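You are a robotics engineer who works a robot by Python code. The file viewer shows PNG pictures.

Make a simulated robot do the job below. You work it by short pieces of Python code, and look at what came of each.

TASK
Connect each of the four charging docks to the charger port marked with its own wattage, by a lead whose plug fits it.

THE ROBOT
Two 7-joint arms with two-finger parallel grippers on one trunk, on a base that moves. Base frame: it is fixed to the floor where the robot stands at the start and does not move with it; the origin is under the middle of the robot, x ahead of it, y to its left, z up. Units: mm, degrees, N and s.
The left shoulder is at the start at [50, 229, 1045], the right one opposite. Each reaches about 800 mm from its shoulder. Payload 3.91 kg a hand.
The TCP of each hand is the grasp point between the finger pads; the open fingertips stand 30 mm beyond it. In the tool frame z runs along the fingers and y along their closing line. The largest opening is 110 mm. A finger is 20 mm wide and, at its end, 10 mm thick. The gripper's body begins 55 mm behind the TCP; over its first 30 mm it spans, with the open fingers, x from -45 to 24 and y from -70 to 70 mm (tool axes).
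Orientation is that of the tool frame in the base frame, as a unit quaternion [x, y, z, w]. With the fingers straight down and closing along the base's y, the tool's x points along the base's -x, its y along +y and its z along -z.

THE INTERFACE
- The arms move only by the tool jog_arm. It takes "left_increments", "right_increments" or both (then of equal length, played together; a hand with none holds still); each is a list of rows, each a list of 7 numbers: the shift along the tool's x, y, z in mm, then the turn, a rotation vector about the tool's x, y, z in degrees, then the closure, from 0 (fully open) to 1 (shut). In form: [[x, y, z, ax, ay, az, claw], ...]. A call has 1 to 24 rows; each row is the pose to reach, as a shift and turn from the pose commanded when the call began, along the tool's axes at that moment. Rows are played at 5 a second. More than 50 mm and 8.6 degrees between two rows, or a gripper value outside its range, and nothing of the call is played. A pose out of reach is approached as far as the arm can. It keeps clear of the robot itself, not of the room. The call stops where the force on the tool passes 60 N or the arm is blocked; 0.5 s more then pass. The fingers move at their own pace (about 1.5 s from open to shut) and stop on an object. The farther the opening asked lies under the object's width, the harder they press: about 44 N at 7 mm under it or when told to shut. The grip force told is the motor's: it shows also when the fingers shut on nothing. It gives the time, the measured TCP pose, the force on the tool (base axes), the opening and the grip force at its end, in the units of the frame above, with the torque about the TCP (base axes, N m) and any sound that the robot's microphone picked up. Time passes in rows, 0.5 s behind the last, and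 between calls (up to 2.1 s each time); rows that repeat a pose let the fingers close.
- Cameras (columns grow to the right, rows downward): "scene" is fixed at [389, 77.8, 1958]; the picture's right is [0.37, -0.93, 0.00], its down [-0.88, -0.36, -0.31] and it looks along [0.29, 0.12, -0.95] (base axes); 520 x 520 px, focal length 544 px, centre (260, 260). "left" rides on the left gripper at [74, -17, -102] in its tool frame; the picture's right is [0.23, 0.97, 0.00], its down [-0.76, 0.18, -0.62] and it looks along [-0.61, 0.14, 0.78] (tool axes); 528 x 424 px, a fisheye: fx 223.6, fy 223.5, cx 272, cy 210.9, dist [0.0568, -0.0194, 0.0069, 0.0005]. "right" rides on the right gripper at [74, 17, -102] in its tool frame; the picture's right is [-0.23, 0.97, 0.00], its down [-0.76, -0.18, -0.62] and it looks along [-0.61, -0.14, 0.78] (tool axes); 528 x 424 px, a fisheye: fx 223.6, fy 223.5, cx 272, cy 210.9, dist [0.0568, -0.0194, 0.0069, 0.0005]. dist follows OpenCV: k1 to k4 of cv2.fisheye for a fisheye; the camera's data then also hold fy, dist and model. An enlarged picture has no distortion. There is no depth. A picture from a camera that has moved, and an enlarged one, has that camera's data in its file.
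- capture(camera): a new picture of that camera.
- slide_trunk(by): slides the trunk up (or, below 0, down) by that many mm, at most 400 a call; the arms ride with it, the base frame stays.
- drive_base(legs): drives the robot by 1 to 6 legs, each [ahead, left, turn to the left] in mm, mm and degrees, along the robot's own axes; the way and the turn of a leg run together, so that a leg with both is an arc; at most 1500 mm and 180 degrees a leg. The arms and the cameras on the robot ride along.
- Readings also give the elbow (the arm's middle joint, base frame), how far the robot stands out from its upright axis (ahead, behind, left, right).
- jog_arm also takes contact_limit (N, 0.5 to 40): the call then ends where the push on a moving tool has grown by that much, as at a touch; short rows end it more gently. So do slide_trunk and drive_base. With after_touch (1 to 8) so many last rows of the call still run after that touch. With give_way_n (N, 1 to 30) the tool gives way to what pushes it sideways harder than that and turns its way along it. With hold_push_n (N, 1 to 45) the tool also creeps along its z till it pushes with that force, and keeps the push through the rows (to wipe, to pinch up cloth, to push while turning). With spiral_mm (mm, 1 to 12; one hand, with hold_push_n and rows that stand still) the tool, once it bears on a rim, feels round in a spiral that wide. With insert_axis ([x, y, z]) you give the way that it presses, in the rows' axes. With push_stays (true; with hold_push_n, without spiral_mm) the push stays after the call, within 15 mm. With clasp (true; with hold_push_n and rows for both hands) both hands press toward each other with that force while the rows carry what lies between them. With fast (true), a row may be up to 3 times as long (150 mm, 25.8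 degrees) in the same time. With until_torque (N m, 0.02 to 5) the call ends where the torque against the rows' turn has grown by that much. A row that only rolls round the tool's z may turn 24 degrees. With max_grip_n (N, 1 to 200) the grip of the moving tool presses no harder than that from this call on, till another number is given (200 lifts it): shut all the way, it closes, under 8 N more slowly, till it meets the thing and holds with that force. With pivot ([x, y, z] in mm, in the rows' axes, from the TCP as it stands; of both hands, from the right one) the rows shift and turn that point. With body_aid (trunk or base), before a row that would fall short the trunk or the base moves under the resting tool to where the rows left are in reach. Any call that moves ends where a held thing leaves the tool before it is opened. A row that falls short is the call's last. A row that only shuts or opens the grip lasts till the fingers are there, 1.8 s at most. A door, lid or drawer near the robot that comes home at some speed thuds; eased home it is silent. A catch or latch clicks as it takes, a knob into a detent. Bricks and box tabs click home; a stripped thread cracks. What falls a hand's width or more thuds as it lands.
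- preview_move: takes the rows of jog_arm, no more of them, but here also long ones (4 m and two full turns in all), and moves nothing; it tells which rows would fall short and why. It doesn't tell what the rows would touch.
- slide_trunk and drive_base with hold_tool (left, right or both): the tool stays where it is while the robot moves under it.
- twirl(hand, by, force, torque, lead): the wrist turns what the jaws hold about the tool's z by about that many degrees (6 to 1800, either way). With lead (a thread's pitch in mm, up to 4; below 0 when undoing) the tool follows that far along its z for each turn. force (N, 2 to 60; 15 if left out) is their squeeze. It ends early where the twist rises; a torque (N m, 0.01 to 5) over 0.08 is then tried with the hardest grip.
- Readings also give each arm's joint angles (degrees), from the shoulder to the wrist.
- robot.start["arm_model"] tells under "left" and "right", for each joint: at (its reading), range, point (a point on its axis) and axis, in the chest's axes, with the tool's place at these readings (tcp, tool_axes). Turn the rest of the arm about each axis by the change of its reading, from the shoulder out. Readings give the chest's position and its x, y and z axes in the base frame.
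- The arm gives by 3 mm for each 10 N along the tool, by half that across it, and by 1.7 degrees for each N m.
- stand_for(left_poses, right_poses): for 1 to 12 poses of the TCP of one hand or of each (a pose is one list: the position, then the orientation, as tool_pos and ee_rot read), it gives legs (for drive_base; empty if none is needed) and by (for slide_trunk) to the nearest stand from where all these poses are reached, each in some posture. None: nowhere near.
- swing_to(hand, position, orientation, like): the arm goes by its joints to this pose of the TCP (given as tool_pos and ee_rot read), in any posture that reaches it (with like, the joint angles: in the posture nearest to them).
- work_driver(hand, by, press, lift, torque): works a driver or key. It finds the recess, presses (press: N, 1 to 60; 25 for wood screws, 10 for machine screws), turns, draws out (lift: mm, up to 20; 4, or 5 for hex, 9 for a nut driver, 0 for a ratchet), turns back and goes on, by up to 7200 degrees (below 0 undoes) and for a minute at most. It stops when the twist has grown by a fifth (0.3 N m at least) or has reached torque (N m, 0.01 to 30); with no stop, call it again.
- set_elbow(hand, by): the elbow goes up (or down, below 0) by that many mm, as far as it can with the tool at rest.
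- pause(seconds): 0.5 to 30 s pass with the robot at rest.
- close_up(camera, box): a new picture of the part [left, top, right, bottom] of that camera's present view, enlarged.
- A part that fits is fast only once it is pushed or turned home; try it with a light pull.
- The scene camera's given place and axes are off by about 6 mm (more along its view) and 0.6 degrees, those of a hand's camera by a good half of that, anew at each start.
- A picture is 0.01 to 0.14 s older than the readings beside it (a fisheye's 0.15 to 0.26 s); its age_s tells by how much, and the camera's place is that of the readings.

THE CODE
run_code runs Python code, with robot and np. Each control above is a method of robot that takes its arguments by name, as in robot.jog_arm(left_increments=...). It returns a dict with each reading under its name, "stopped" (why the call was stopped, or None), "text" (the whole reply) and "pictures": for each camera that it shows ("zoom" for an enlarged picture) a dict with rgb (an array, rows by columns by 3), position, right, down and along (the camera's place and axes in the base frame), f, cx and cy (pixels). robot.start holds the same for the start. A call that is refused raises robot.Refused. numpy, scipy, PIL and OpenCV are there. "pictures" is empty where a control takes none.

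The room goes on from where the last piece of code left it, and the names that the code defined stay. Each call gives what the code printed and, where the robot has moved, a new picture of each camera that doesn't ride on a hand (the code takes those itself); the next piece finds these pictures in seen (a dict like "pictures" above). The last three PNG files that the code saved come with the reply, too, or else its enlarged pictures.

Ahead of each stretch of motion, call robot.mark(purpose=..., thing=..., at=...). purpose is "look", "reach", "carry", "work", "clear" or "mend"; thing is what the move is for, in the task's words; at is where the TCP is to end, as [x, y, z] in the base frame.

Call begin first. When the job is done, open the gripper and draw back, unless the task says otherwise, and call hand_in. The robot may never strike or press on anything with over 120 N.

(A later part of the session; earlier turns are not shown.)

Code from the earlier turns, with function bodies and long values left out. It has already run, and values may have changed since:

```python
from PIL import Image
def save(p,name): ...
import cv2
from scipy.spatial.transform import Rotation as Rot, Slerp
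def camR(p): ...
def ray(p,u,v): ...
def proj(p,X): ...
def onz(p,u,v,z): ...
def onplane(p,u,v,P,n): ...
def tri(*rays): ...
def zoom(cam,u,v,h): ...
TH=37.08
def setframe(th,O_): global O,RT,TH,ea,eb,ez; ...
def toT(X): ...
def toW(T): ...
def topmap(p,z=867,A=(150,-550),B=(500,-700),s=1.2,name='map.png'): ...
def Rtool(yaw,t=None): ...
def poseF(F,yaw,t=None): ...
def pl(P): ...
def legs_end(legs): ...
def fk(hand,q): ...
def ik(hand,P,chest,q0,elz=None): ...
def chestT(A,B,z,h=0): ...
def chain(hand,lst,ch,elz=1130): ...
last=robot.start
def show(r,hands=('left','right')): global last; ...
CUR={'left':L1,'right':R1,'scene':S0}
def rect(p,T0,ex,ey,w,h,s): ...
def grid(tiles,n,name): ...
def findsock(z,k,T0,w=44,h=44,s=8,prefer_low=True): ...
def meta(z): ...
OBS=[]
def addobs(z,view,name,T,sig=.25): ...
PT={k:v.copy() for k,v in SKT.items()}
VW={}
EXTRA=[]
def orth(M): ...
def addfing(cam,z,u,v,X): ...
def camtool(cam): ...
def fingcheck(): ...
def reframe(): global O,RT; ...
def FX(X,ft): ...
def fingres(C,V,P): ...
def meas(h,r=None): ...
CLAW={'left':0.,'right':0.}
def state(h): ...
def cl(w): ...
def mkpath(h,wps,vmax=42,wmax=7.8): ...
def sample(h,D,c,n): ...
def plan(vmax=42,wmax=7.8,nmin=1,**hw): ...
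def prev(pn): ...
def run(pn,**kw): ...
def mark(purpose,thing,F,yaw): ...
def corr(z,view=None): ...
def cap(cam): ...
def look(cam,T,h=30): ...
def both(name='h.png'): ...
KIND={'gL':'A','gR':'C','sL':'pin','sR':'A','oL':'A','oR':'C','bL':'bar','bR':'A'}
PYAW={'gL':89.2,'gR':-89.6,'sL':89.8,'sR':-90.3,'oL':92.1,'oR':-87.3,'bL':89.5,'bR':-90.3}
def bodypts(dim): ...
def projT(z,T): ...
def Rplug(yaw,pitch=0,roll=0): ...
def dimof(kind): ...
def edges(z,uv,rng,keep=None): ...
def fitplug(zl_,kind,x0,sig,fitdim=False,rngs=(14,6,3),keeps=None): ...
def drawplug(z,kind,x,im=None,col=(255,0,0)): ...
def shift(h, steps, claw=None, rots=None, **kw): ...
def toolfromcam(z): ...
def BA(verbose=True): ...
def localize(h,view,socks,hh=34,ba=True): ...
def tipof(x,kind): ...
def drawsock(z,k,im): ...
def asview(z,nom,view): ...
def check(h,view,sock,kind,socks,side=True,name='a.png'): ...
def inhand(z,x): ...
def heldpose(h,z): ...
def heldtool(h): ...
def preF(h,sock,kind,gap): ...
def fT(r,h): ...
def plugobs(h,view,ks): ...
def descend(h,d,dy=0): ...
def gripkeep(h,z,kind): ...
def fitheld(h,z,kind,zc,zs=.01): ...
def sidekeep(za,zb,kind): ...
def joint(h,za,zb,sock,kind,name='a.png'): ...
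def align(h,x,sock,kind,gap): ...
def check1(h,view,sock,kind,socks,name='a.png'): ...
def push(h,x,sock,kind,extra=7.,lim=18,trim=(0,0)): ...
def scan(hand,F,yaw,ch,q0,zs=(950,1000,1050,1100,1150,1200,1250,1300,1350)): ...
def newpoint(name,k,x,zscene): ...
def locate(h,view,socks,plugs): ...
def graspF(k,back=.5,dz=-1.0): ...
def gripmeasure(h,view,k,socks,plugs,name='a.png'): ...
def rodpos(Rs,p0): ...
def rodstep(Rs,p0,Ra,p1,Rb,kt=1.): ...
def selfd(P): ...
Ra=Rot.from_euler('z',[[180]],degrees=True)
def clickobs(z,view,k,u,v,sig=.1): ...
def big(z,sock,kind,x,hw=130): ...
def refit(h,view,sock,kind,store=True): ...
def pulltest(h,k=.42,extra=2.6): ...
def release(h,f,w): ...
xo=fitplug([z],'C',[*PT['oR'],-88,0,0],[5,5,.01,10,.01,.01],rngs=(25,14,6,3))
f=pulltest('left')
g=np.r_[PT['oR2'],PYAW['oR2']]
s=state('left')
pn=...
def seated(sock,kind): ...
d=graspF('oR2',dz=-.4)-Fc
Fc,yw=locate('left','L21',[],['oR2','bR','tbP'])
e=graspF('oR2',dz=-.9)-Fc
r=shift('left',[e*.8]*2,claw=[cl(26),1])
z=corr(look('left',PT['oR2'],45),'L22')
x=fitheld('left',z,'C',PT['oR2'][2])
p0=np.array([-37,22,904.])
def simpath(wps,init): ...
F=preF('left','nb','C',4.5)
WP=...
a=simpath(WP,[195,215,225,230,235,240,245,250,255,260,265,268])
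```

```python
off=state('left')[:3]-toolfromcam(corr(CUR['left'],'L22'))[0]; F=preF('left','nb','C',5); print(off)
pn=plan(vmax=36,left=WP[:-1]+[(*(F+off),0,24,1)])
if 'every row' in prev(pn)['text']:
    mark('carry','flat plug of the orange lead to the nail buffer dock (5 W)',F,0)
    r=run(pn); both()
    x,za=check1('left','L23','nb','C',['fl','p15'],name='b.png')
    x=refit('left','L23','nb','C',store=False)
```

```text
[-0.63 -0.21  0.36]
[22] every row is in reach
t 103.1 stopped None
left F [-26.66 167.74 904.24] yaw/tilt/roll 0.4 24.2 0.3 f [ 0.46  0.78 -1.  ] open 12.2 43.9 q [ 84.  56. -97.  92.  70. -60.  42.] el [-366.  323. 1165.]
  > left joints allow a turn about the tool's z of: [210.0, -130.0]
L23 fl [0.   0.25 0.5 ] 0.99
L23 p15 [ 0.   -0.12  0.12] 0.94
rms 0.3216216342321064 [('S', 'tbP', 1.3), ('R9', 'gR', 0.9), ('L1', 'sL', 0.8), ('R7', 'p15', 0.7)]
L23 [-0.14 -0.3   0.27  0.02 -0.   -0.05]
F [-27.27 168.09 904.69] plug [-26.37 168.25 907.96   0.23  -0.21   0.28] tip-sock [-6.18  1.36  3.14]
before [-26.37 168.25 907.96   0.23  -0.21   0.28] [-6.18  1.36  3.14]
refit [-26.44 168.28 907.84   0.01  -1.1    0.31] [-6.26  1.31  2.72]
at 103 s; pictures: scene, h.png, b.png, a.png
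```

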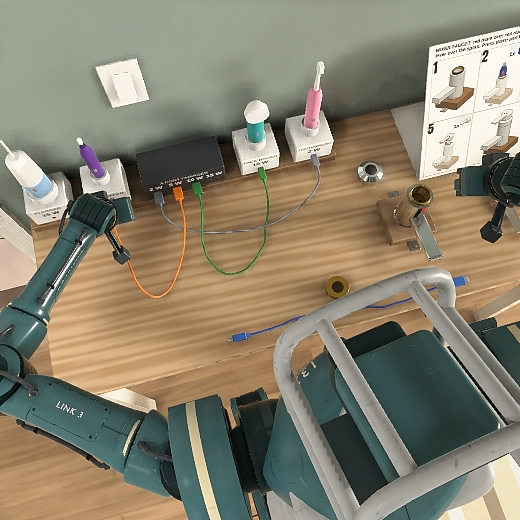

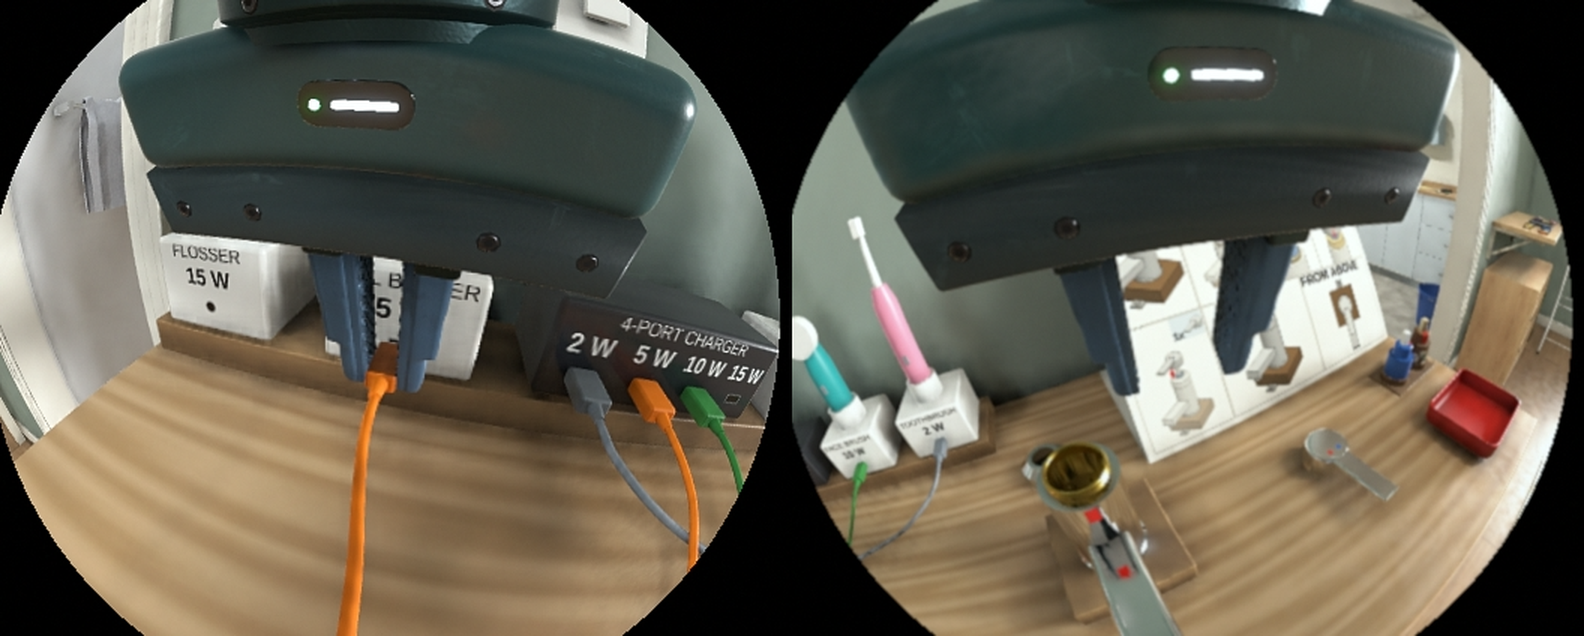

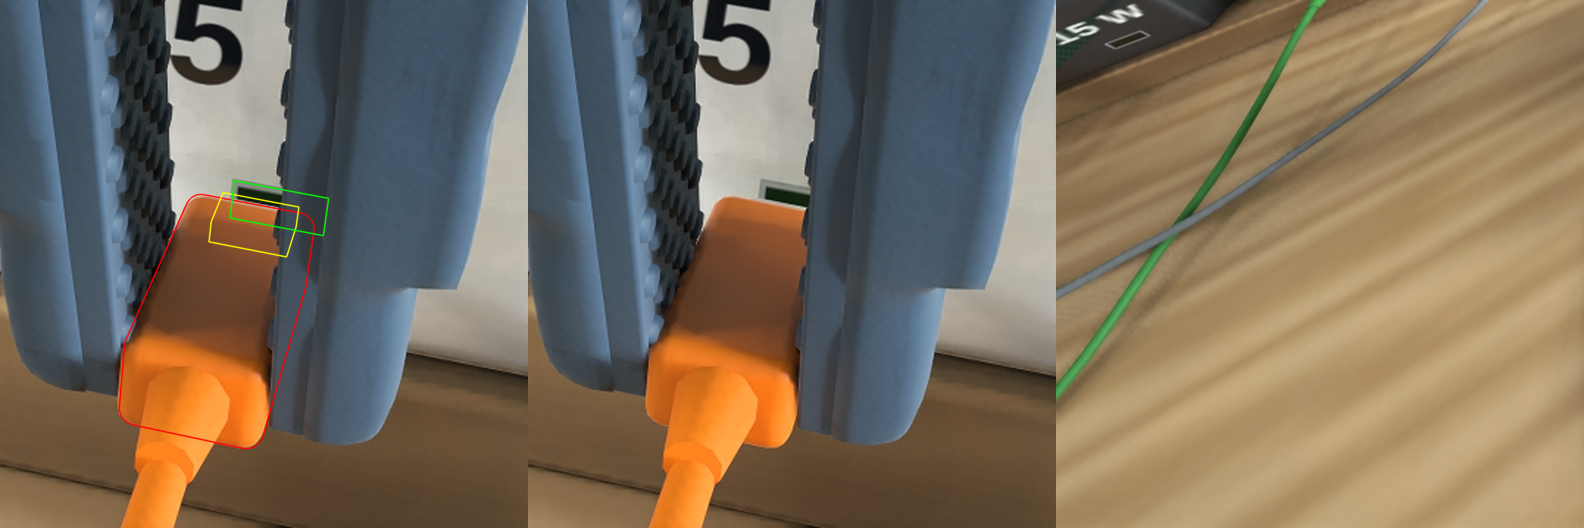

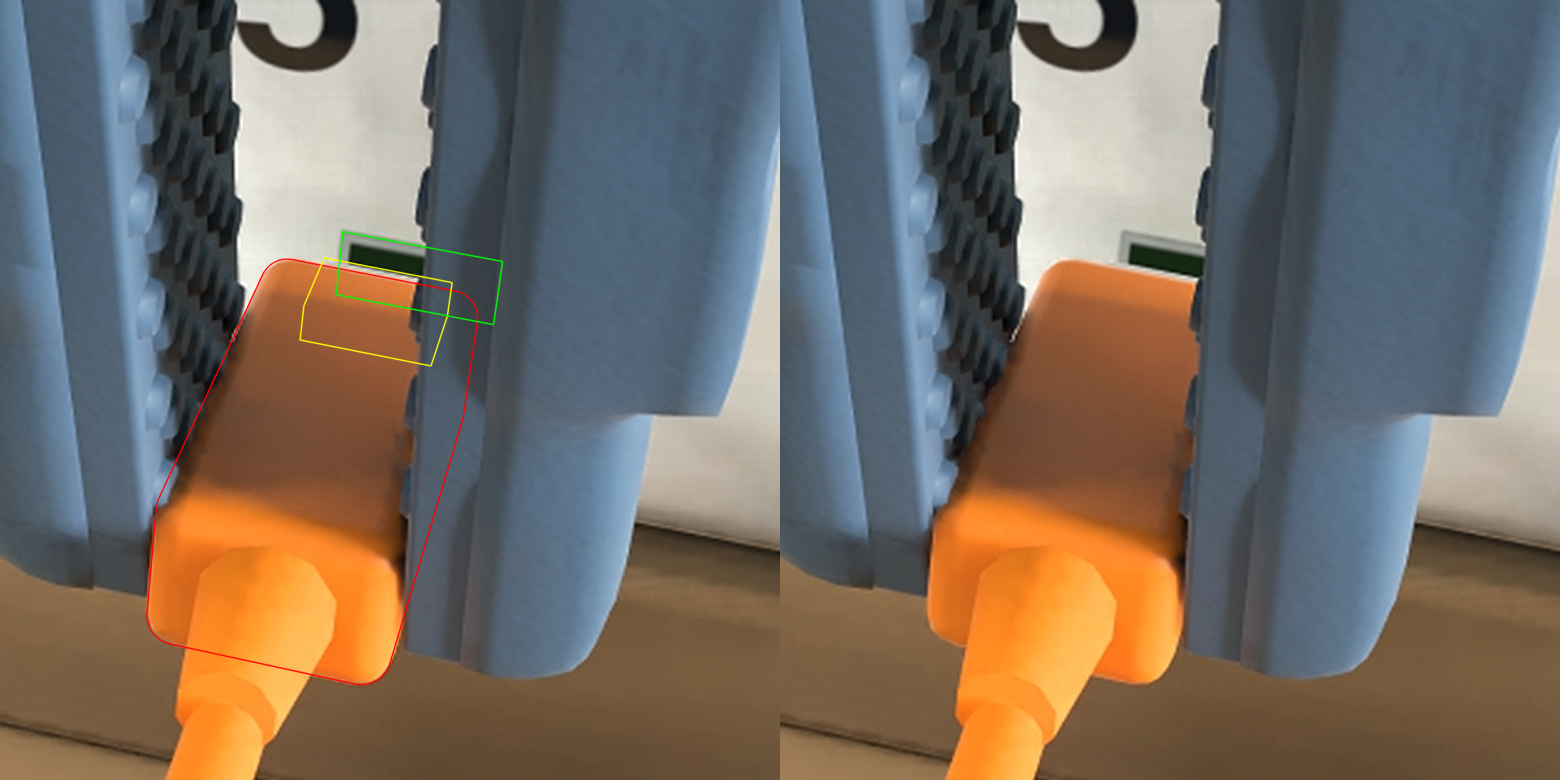

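```python
x=refit('left','L23','nb','C'); x[4]=-.5
mark('work','push the orange flat plug into the nail buffer dock',preF('left','nb','C',-6.2),0)
r=shift('left',[[2.4,-.8,-1.6],[4.0,-1.2,-2.3]])
x,za=check1('left','L24','nb','C',['fl','p15'])
grid(big(za,'nb','C',x),2,'a.png')
```

```text
before [-26.37 168.25 907.96   0.23  -0.21   0.28] [-6.18  1.36  3.14]
refit [-26.44 168.29 907.85  -0.    -1.17   0.3 ] [-6.26  1.31  2.7 ]
t 103.8 stopped None
left F [-21.41 166.65 903.41] yaw/tilt/roll 0.4 24.1 0.3 f [-0.08 -0.44  0.5 ] open 12.2 43.6 q [ 84.  56. -97.  91.  70. -60.  42.] el [-365.  319. 1167.]
  > left joints allow a turn about the tool's z of: [210.0, -130.0]
L24 fl [ 0.   -0.12 -0.12] 0.99
L24 p15 [0.   1.   0.62] 0.94
rms 0.31933935165262095 [('S', 'tbP', 1.3), ('R9', 'gR', 0.9), ('L1', 'sL', 0.8), ('R7', 'p10', 0.7)]
L24 [ 0.01 -0.11 -0.35 -0.01 -0.02  0.1 ]
F [-23.68 166.56 902.43] plug [-22.87 166.75 905.6   -0.08  -1.22   0.32] tip-sock [-2.7  -0.25  0.43]
at 104 s; pictures: scene, a.png
```

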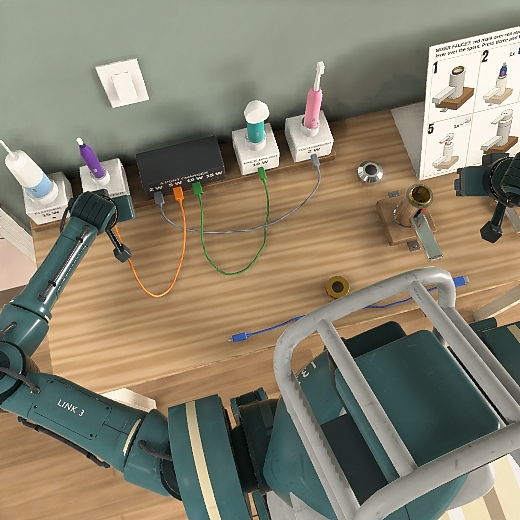

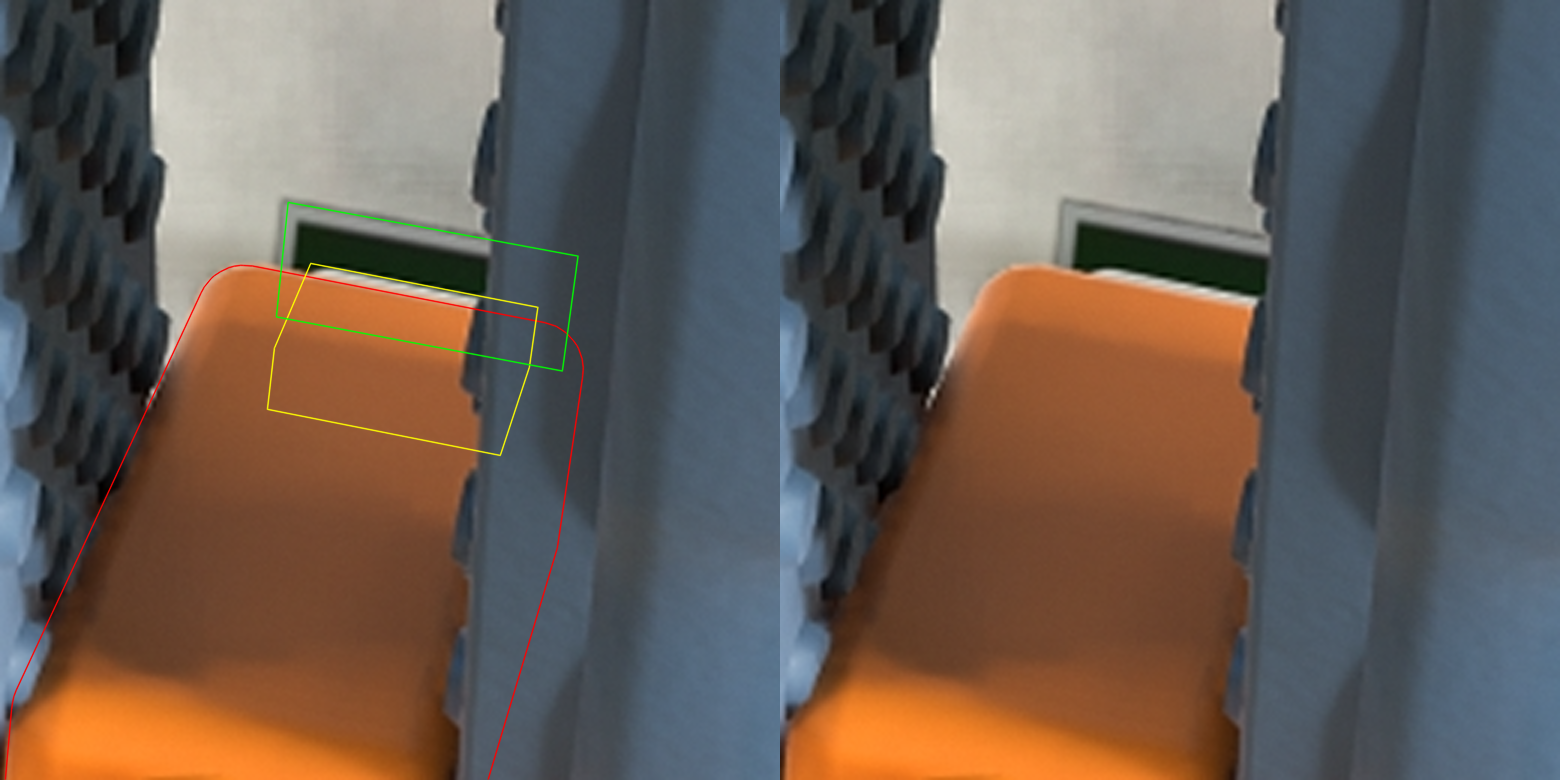

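```python
r=push('left',x,'nb','C',extra=7.5,trim=(.2,.1))
x,za=check1('left','L25','nb','C',['fl','p15'])
cap('scene'); tiles=[]
for k in ('bL',):
    z=look('scene',PT[k],22); xo=fitplug([z],KIND[k],[*PT[k],PYAW[k],0,0],[5,5,.01,10,.01,.01],rngs=(14,6,3)); print(xo,xo[:3]-PT[k])
print(toT(last['chest position']),last['robot x, y, heading'],TH)
```

```text
t 107.2 stopped stopped in row 12 (left hand): the force on the tool changed by as much as was asked; the commanded pose now lies on the row's line, as far along as the tool got
left F [-15.47 166.1  902.33] yaw/tilt/roll 0.4 23.2 0.2 f [-4.46 -0.28  0.  ] open 12.2 44.0 q [ 84.  54. -96.  88.  72. -61.  40.] el [-355.  312. 1163.]
  > left joints allow a turn about the tool's z of: [210.0, -130.0]
  > heard: snap
  > stopped in row 12 (left hand): the force on the tool changed by as much as was asked; the commanded pose now lies on the row's line, as far along as the tool got
L25 fl [ 0.    1.25 -1.  ] 0.99
L25 p15 [ 0.    0.75 -0.12] 0.94
rms 0.3172061101817187 [('S', 'tbP', 1.3), ('R9', 'gR', 0.9), ('L1', 'sL', 0.8), ('R7', 'p10', 0.7)]
L25 [-0.6   0.36 -0.02 -0.02 -0.05  0.1 ]
F [-14.5  167.03 901.8 ] plug [-13.62 167.22 904.94   0.07  -2.13   0.25] tip-sock [ 6.54  0.23 -0.5 ]
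[-340.82  -27.2   866.59   89.31    0.      0.     27.8    13.4    10.  ] [-0.14 -0.06  0.  ]
[-600.63 -155.44 1186.  ] [430.2, -67.2, 37.1] 36.8946741626886
at 107 s; pictures: scene, a.png
```

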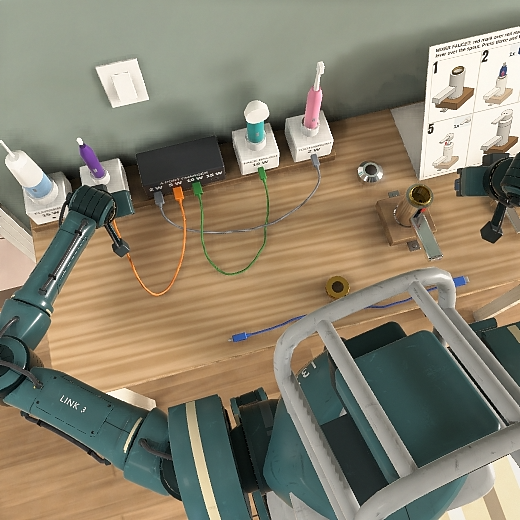

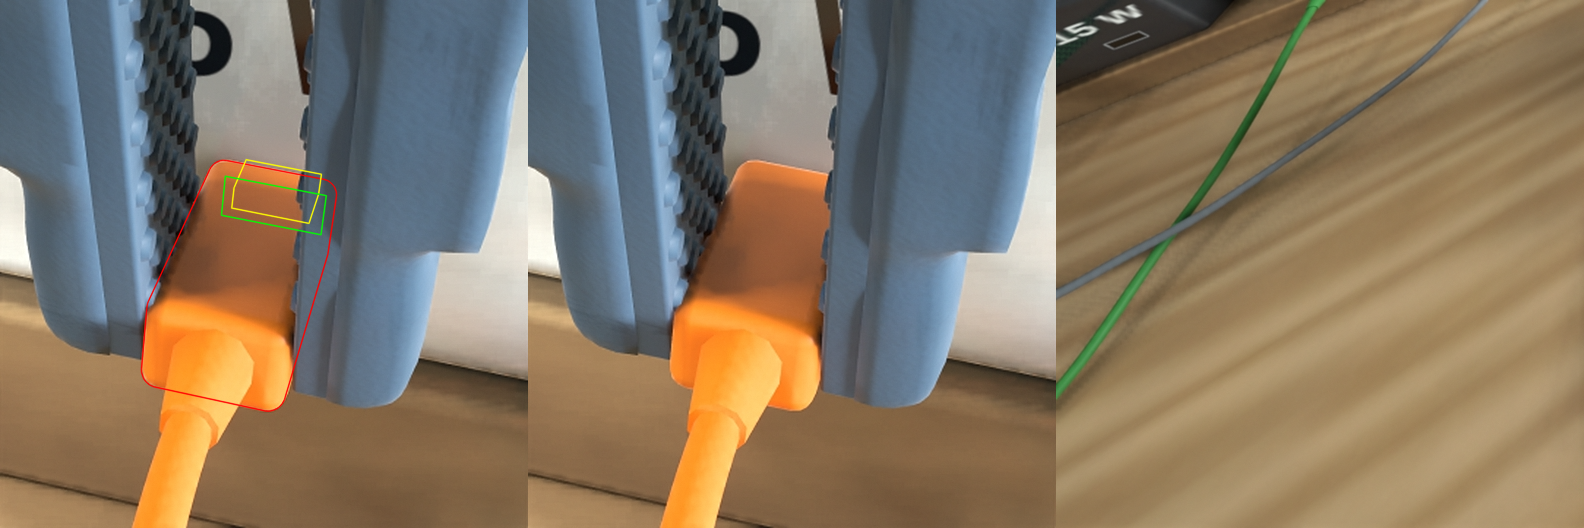

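```python
f=pulltest('left',extra=2.0)
assert f[0]>1.5
mark('clear','flat plug of the orange lead',(-30,167,945),0)
release('left',f,32)
cap('scene'); cap('right')
z=look('scene',(-300,-460,920),50); im=z['rgb'].copy()
for T in [(-304,-419,950),(-304,-453,950),(-210,-419,950),(-210,-453,950)]:
    cv2.circle(im,tuple(projT(z,np.array(T,float))[0].round().astype(int).tolist()),3,(255,0,0),1)
grid([im,look('right',(-260,-440,950),60)['rgb'][::-1,::-1]],2,'a.png')
print(onz(z,0,0,950)); zsp=z
TL={'left':24.,'right':5.}
ch=chestT(-710,-280,1186)
print(ik('left',poseF((-340,-28,865),89.3,24),ch,np.array([78,51,-96,124,69,-105,164.]),1140))
print(ik('left',poseF((-340,-43,1010),89.3,24),ch,np.array([78,51,-96,124,69,-105,164.]),1200))
print(ik('right',poseF((-347,-500,865),-91,5),ch,np.array(last['right_joint angles']),1140))
print(ik('right',poseF((-347,-500,1035),-91,5),ch,np.array(last['right_joint angles']),1200))
ch=chestT(-600,30,1186)
print(ik('right',poseF((-13,-62,904),0,5),ch,np.array([83,6,-96,75,-118,74,-106.]),1150))
```

```text
t 108.0 stopped None
left F [-15.33 166.59 902.99] yaw/tilt/roll -0.2 24.4 0.3 f [ 3.56 -1.42 -3.  ] open 12.2 43.8 q [ 84.  54. -96.  89.  70. -60.  40.] el [-359.  315. 1162.]
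  > left_mean force: [3.71, 1.25, -3.87]
  > right_mean force: [-0.04, 0.12, 0.0]
  > left joints allow a turn about the tool's z of: [210.0, -130.0]
pull 3.8732506788360084 [ 3.72 -1.23 -3.87]
t 108.7 stopped None
left F [-15.31 167.12 903.92] yaw/tilt/roll 0.2 24.1 0.4 f [-0.44 -0.42 -0.4 ] open 32.2 0.0 q [ 84.  54. -96.  89.  71. -60.  40.] el [-355.  314. 1162.]
  > left joints allow a turn about the tool's z of: [210.0, -130.0]
[905.44  -2.11 950.  ]
(array([  79.21,   46.03, -101.46,  118.33,   67.49, -100.06,  164.39]), np.float64(0.0003690491800498115), array([-435.4 ,  158.54, 1139.2 ]))
(array([  93.48,   45.27,  -88.89,  122.18,   87.89, -115.  ,  164.86]), np.float64(0.0013014161766946365), array([-428.04,  155.22, 1200.53]))
(array([  76.93,   54.47,  -95.7 ,  122.02, -106.97,   85.06,  -19.55]), np.float64(0.004461134909561643), array([-469.18, -749.74, 1139.7 ]))
(array([ 93.92,  54.99, -80.42, 123.97, -82.58, 104.02, -19.43]), np.float64(0.0043949949298991995), array([-466.71, -751.64, 1202.62]))
(array([  83.09,   16.56,  -90.02,   63.69,  -98.77,   81.91, -132.25]), np.float64(0.0019673461767271755), array([-249.34, -268.25, 1149.63]))
at 109 s; pictures: scene, a.png
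```

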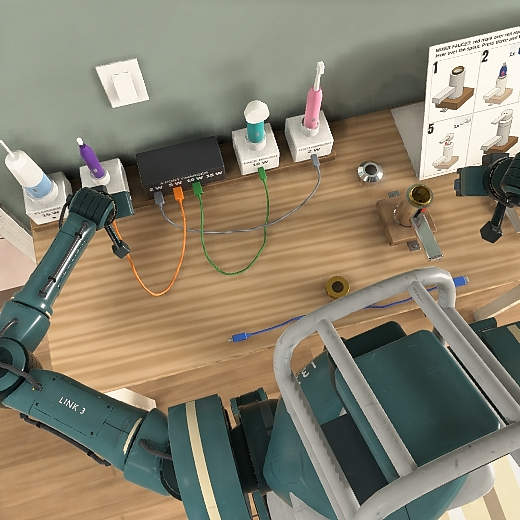

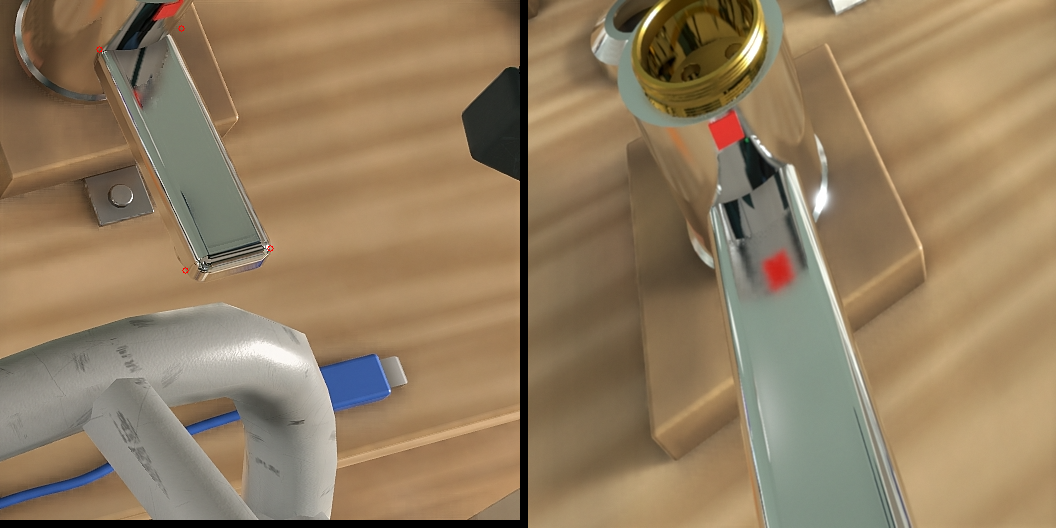

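```python
gl=np.r_[PT['bL'],PYAW['bL']]; gr=np.r_[PT['bR'],PYAW['bR']]; s=state('left')
pn=plan(left=[(-30,s[1],944,0,24,cl(32)),(-120,130,960,35,24,cl(32)),(gl[0]+110,gl[1]-14+125,906,gl[3],24,cl(32))],
        right=[(-232,-438,1050,-50,14,cl(36)),(gr[0]+110,gr[1]-4+125,1005,gr[3],5,cl(36))])
if 'every row' in prev(pn)['text']:
    mark('reach','both plugs of the blue lead',gl[:3],gl[3])
    r=run(pn)
    if not r['stopped']:
        r=robot.drive_base(legs=[[-110,-125,0]]); show(r); print(toT(r['chest position']))
    both(); cap('scene'); save(zoom('scene',440,260,75),'a.png')
```

```text
[15, 15] every row is in reach
t 112.7 stopped None
left F [-230.64   84.31  904.71] yaw/tilt/roll 89.3 24.1 0.0 f [-0.3  0.6  0. ] open 32.2 0.0 q [  80.   44.  -94.  120.   72. -107.  165.] el [-322.  279. 1142.]
right F [-236.05 -378.21 1004.82] yaw/tilt/roll -90.7 5.1 -0.1 f [ 0.04 -0.28 -0.1 ] open 35.6 0.0 q [ 97.  57. -90. 125. -85.  97. -20.] el [-362. -628. 1209.]
  > left joints allow a turn about the tool's z of: [340.0, -10.0]
  > right joints allow a turn about the tool's z of: [190.0, -150.0]
t 114.6 stopped None
left F [-339.4   -42.84  904.87] yaw/tilt/roll 89.0 23.9 -0.1 f [-0.34 -0.12 -0.3 ] open 32.2 0.0 q [  80.   45.  -94.  120.   72. -107.  165.] el [-428.  153. 1147.]
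right F [-343.3  -505.17 1006.42] yaw/tilt/roll -90.8 5.2 -0.1 f [ 0.7  0.1 -0.4] open 35.6 0.0 q [ 97.  57. -90. 125. -85.  97. -21.] el [-471. -757. 1209.]
[-709.67 -281.53 1185.3 ]
at 115 s; pictures: scene, h.png, a.png
```

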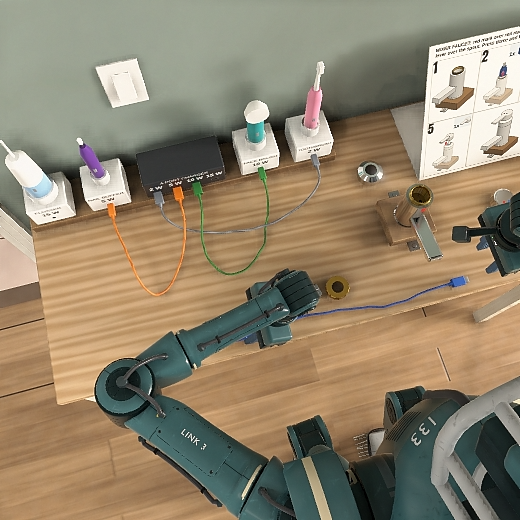

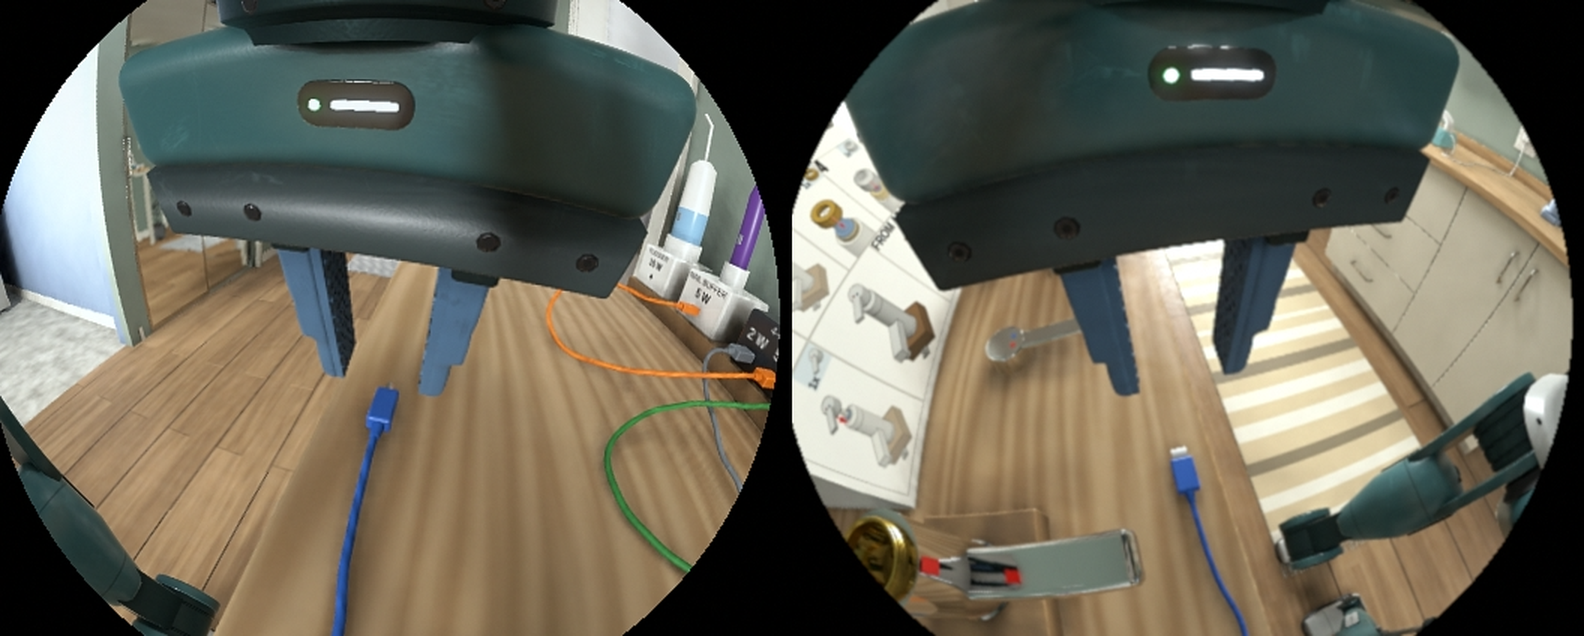

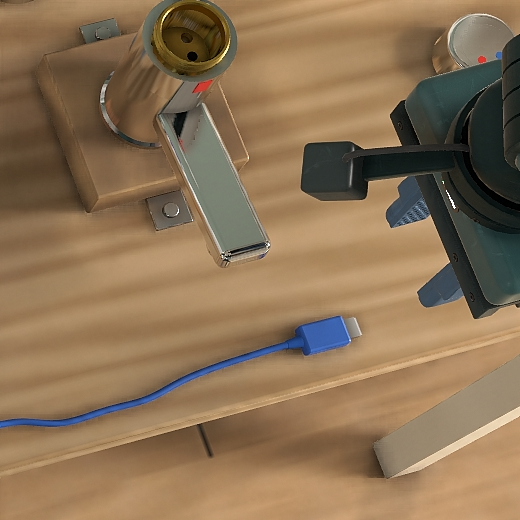

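```python
Fl,ywl=locate('left','L26',['fl'],['bL'])
Fr,ywr=locate('right','R16',[],['bR'])
KZ={'R16b':corr(look('right',(-240,-485,880),36),'R16'),'R16s':corr(look('right',(-295,-440,950),36),'R16'),'Sb':look('scene',(-255,-465,890),30)}
grid([KZ['R16b']['rgb'],KZ['R16s']['rgb'],KZ['Sb']['rgb']],3,'a.png')
print(PT['bL']-Fl,PT['bR']-Fr)
```

```text
L26 fl [ 0.   -0.62 -1.75] 1.0
bL [ 1.27  2.51 -1.99] 89.14367254285705
rms 0.31574961361497894 [('S', 'tbP', 1.3), ('R9', 'gR', 0.9), ('L1', 'sL', 0.8), ('R7', 'p10', 0.8)]
F [-339.67  -43.36  904.58] 89.14870873622732 view [ 1.61  0.18 -1.28 -0.09 -0.05 -0.09]
bR [ 0.64  1.04 -2.68] -90.80917378481614
rms 0.316150856718795 [('S', 'tbP', 1.3), ('R9', 'gR', 0.9), ('L1', 'sL', 0.8), ('R7', 'p10', 0.8)]
F [-344.64 -504.36 1005.62] -90.73533448244473 view [-0.26  1.    0.46 -0.07 -0.01 -0.01]
[ -0.84  16.31 -37.71] [  -1.74    5.76 -138.76]
at 115 s; pictures: a.png
```

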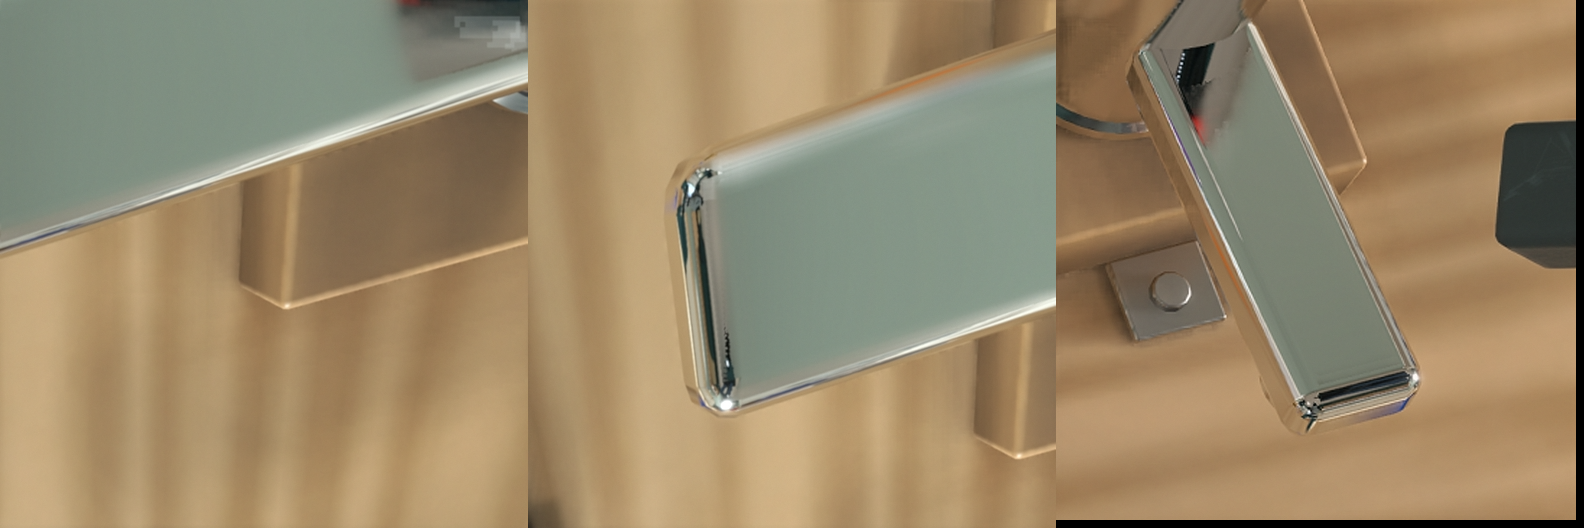

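```python
sp=tri(ray(KZ['R16s'],197,405),ray(KZ['Sb'],359,377)); print('spout corner',toT(sp[0]),sp[1])
bk=tri(ray(KZ['R16b'],287,305),ray(KZ['Sb'],308,160)); print('block corner',toT(bk[0]),bk[1])
def pixobs(z,view,k,u,v,sig=.25):
    o,d=ray(z,u,v); addobs(z,view,k,toT(o+100*d),sig)
PT['blk']=toT(bk[0]); pixobs(KZ['R16b'],'R16','blk',287,305); pixobs(KZ['Sb'],'S','blk',308,160,.4)
assert toT(sp[0])[1]>-457
s=state('right'); tgt=s[:3]+(PT['bR']+[0,-1,32]-Fr)
pn=plan(vmax=26,right=[(*tgt,PYAW['bR'],5,cl(36))])
if 'every row' in prev(pn)['text']:
    robot.mark(purpose='reach',thing='USB-A plug of the blue lead',at=[float(v) for v in poseF(PT['bR'],PYAW['bR'],5)[0].round(1)])
    r=run(pn); both()
    Fr,ywr=locate('right','R17',[],['bR'])
    KZ['R17b']=corr(look('right',PT['blk'],30),'R17'); print(projT(KZ['R17b'],PT['blk']))
    cap('scene'); grid([KZ['R17b']['rgb'],zoom('scene',450,255,50)['rgb']],2,'a.png')
```

```text
spout corner [-303.08 -451.76  950.35] [0.3092028897833383, 0.30920288978339894]
block corner [-232.25 -487.2   888.33] [0.07319285900142027, 0.07319285900157835]
[6] every row is in reach
t 116.1 stopped None
right F [-345.29 -500.17  898.42] yaw/tilt/roll -90.8 5.2 -0.1 f [ 0.76 -0.32  0.8 ] open 35.6 0.0 q [  84.   55.  -97.  124. -101.   87.  -19.] el [-464. -755. 1163.]
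  > right joints allow a turn about the tool's z of: [190.0, -150.0]
bR [-0.95 -1.31  1.04] -90.83069712708982
rms 0.31198983363803856 [('S', 'tbP', 1.3), ('R9', 'gR', 0.9), ('L1', 'sL', 0.8), ('R7', 'p10', 0.8)]
F [-345.97 -498.82  898.54] -90.74177502812178 view [ 0.45 -1.31 -0.3   0.05  0.02  0.  ]
[[219.67 306.63]]
at 116 s; pictures: scene, h.png, a.png
```

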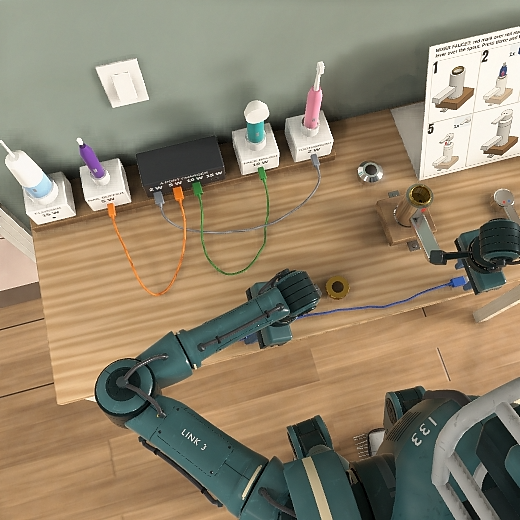

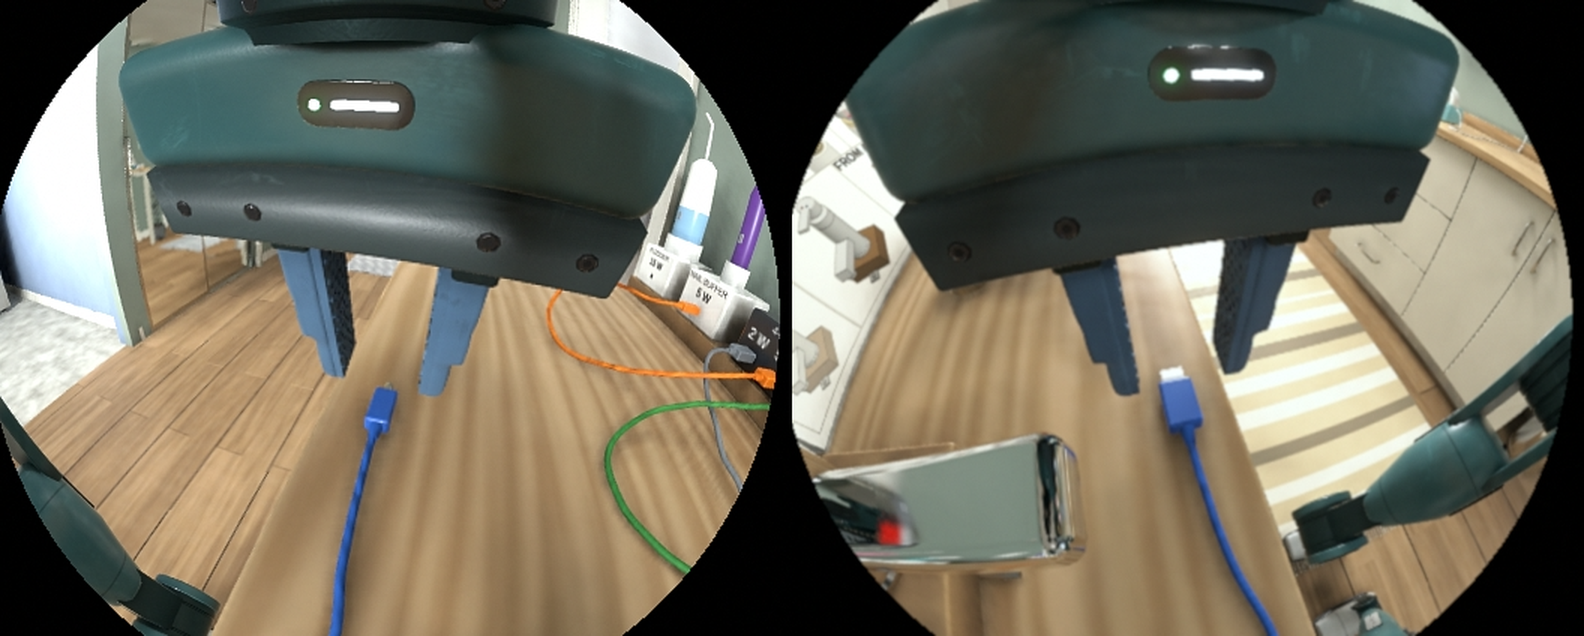

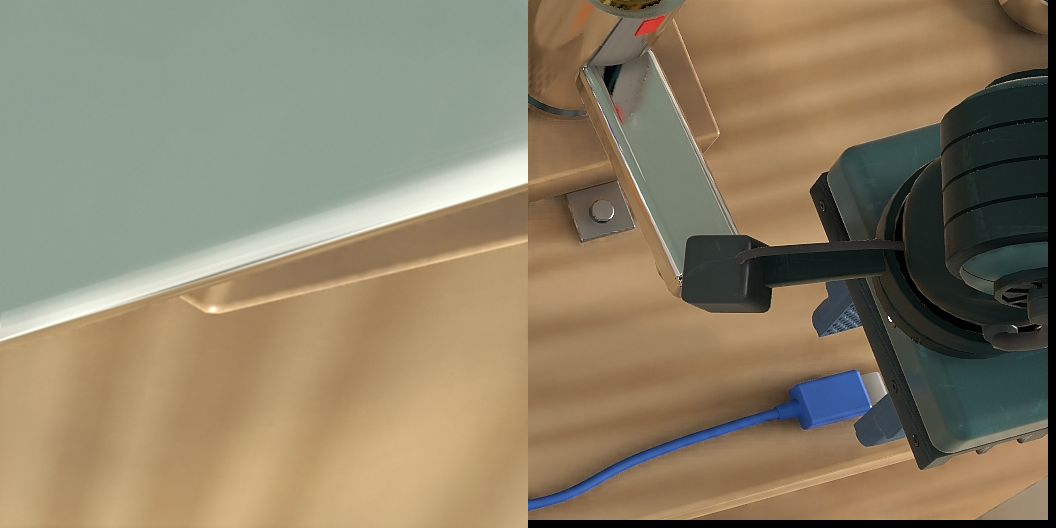

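```python
pixobs(KZ['R17b'],'R17','blk',212,309)
Fl,ywl=locate('left','L27',['fl'],['bL'])
Fr=toolfromcam(corr(CUR['right'],'R17'))[0]; print(Fr)
def shift2(steps,claw=None,**kw):
    a={}
    for h,st in steps.items():
        R=meas(h)[1]; a[h+'_increments']=[[*map(float,R.T@RT@np.array(s,float)),0,0,0,float(CLAW[h] if claw is None else claw[h][i])] for i,s in enumerate(st)]
    r=robot.jog_arm(**a,**kw)
    if claw: 
        for h in steps: CLAW[h]=claw[h][-1]
    show(r,list(steps)); return r
dl=graspF('bL',dz=-.6)-Fl; dr=graspF('bR',back=0,dz=-2.6)-Fr; print(dl,dr)
assert np.linalg.norm(dl-[-1,16,-38])<6 and np.linalg.norm(dr-[0,0,-34])<4
fr=list(np.linspace(0,.9,9)[1:])+[.96,1]
st=lambda d:[[d[0]*min(1,f*1.3),d[1]*min(1,f*1.3),d[2]*f] for f in fr]
mark('reach','both plugs of the blue lead',PT['bL'],PYAW['bL'])
r=shift2({'left':st(dl),'right':st(dr)},contact_limit=5)
Fl,ywl=locate('left','L28',['fl'],['bL']); Fr,ywr=locate('right','R18',[],['bR']); print(Fl-PT['bL'],Fr-PT['bR'])
both(); KZ['R18b']=corr(look('right',PT['blk'],30),'R18'); print(projT(KZ['R18b'],PT['blk']))
grid([KZ['R18b']['rgb'],drawplug(corr(look('right',PT['bR'],40),'R18'),'A',[*PT['bR'],PYAW['bR'],0,0])[::-1,::-1],drawplug(corr(look('left',PT['bL'],40),'L28'),'bar',[*PT['bL'],PYAW['bL'],0,0])[::-1,::-1]],3,'a.png')
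```

```text
L27 fl [ 0.   -1.62  0.62] 1.0
bL [-0.    1.21 -0.74] 89.05400785630849
rms 0.3096364164116198 [('S', 'tbP', 1.3), ('R9', 'gR', 0.9), ('L1', 'sL', 0.8), ('R7', 'p10', 0.7)]
F [-339.05  -42.04  904.24] 89.16562671945843 view [ 0.01 -0.31  0.29  0.    0.07 -0.05]
[-345.88 -498.52  899.15]
[ -1.55  14.5  -38.13] [ -0.66  -0.43 -35.05]
t 118.5 stopped None
left F [-341.25  -29.    867.08] yaw/tilt/roll 89.1 23.9 0.0 f [ 0.5 -0.5  0.3] open 32.2 0.1 q [  76.   46.  -97.  119.   66. -103.  163.] el [-439.  161. 1127.]
right F [-345.82 -499.59  865.32] yaw/tilt/roll -90.8 5.1 0.0 f [-0.56 -0.08  0.9 ] open 35.6 0.1 q [  81.   54. -101.  122. -106.   82.  -19.] el [-464. -751. 1152.]
  > left joints allow a turn about the tool's z of: [340.0, -10.0]
  > right joints allow a turn about the tool's z of: [190.0, -150.0]
L28 fl [ 0.   -0.75  0.75] 0.99
bL [ 0.01 -0.24 -0.24] 88.87609732198214
rms 0.30798907895461863 [('S', 'tbP', 1.3), ('R9', 'gR', 0.9), ('L1', 'sL', 0.8), ('R7', 'p10', 0.7)]
F [-340.99  -28.17  866.87] 89.20731520399691 view [-0.17  0.28  0.53  0.03  0.04  0.06]
bR [-1.17 -2.82 -2.57] -90.776621808144
rms 0.30678607363128463 [('S', 'tbP', 1.3), ('R9', 'gR', 0.9), ('L1', 'sL', 0.8), ('R7', 'p10', 0.7)]
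F [-345.85 -498.97  864.38] -90.7071606375767 view [ 0.4  -0.76 -0.1   0.03  0.01  0.  ]
[-0.36 -1.11  0.27] [ 0.77  0.15 -2.21]
[[217.52 300.18]]
at 119 s; pictures: scene, h.png, a.png
```

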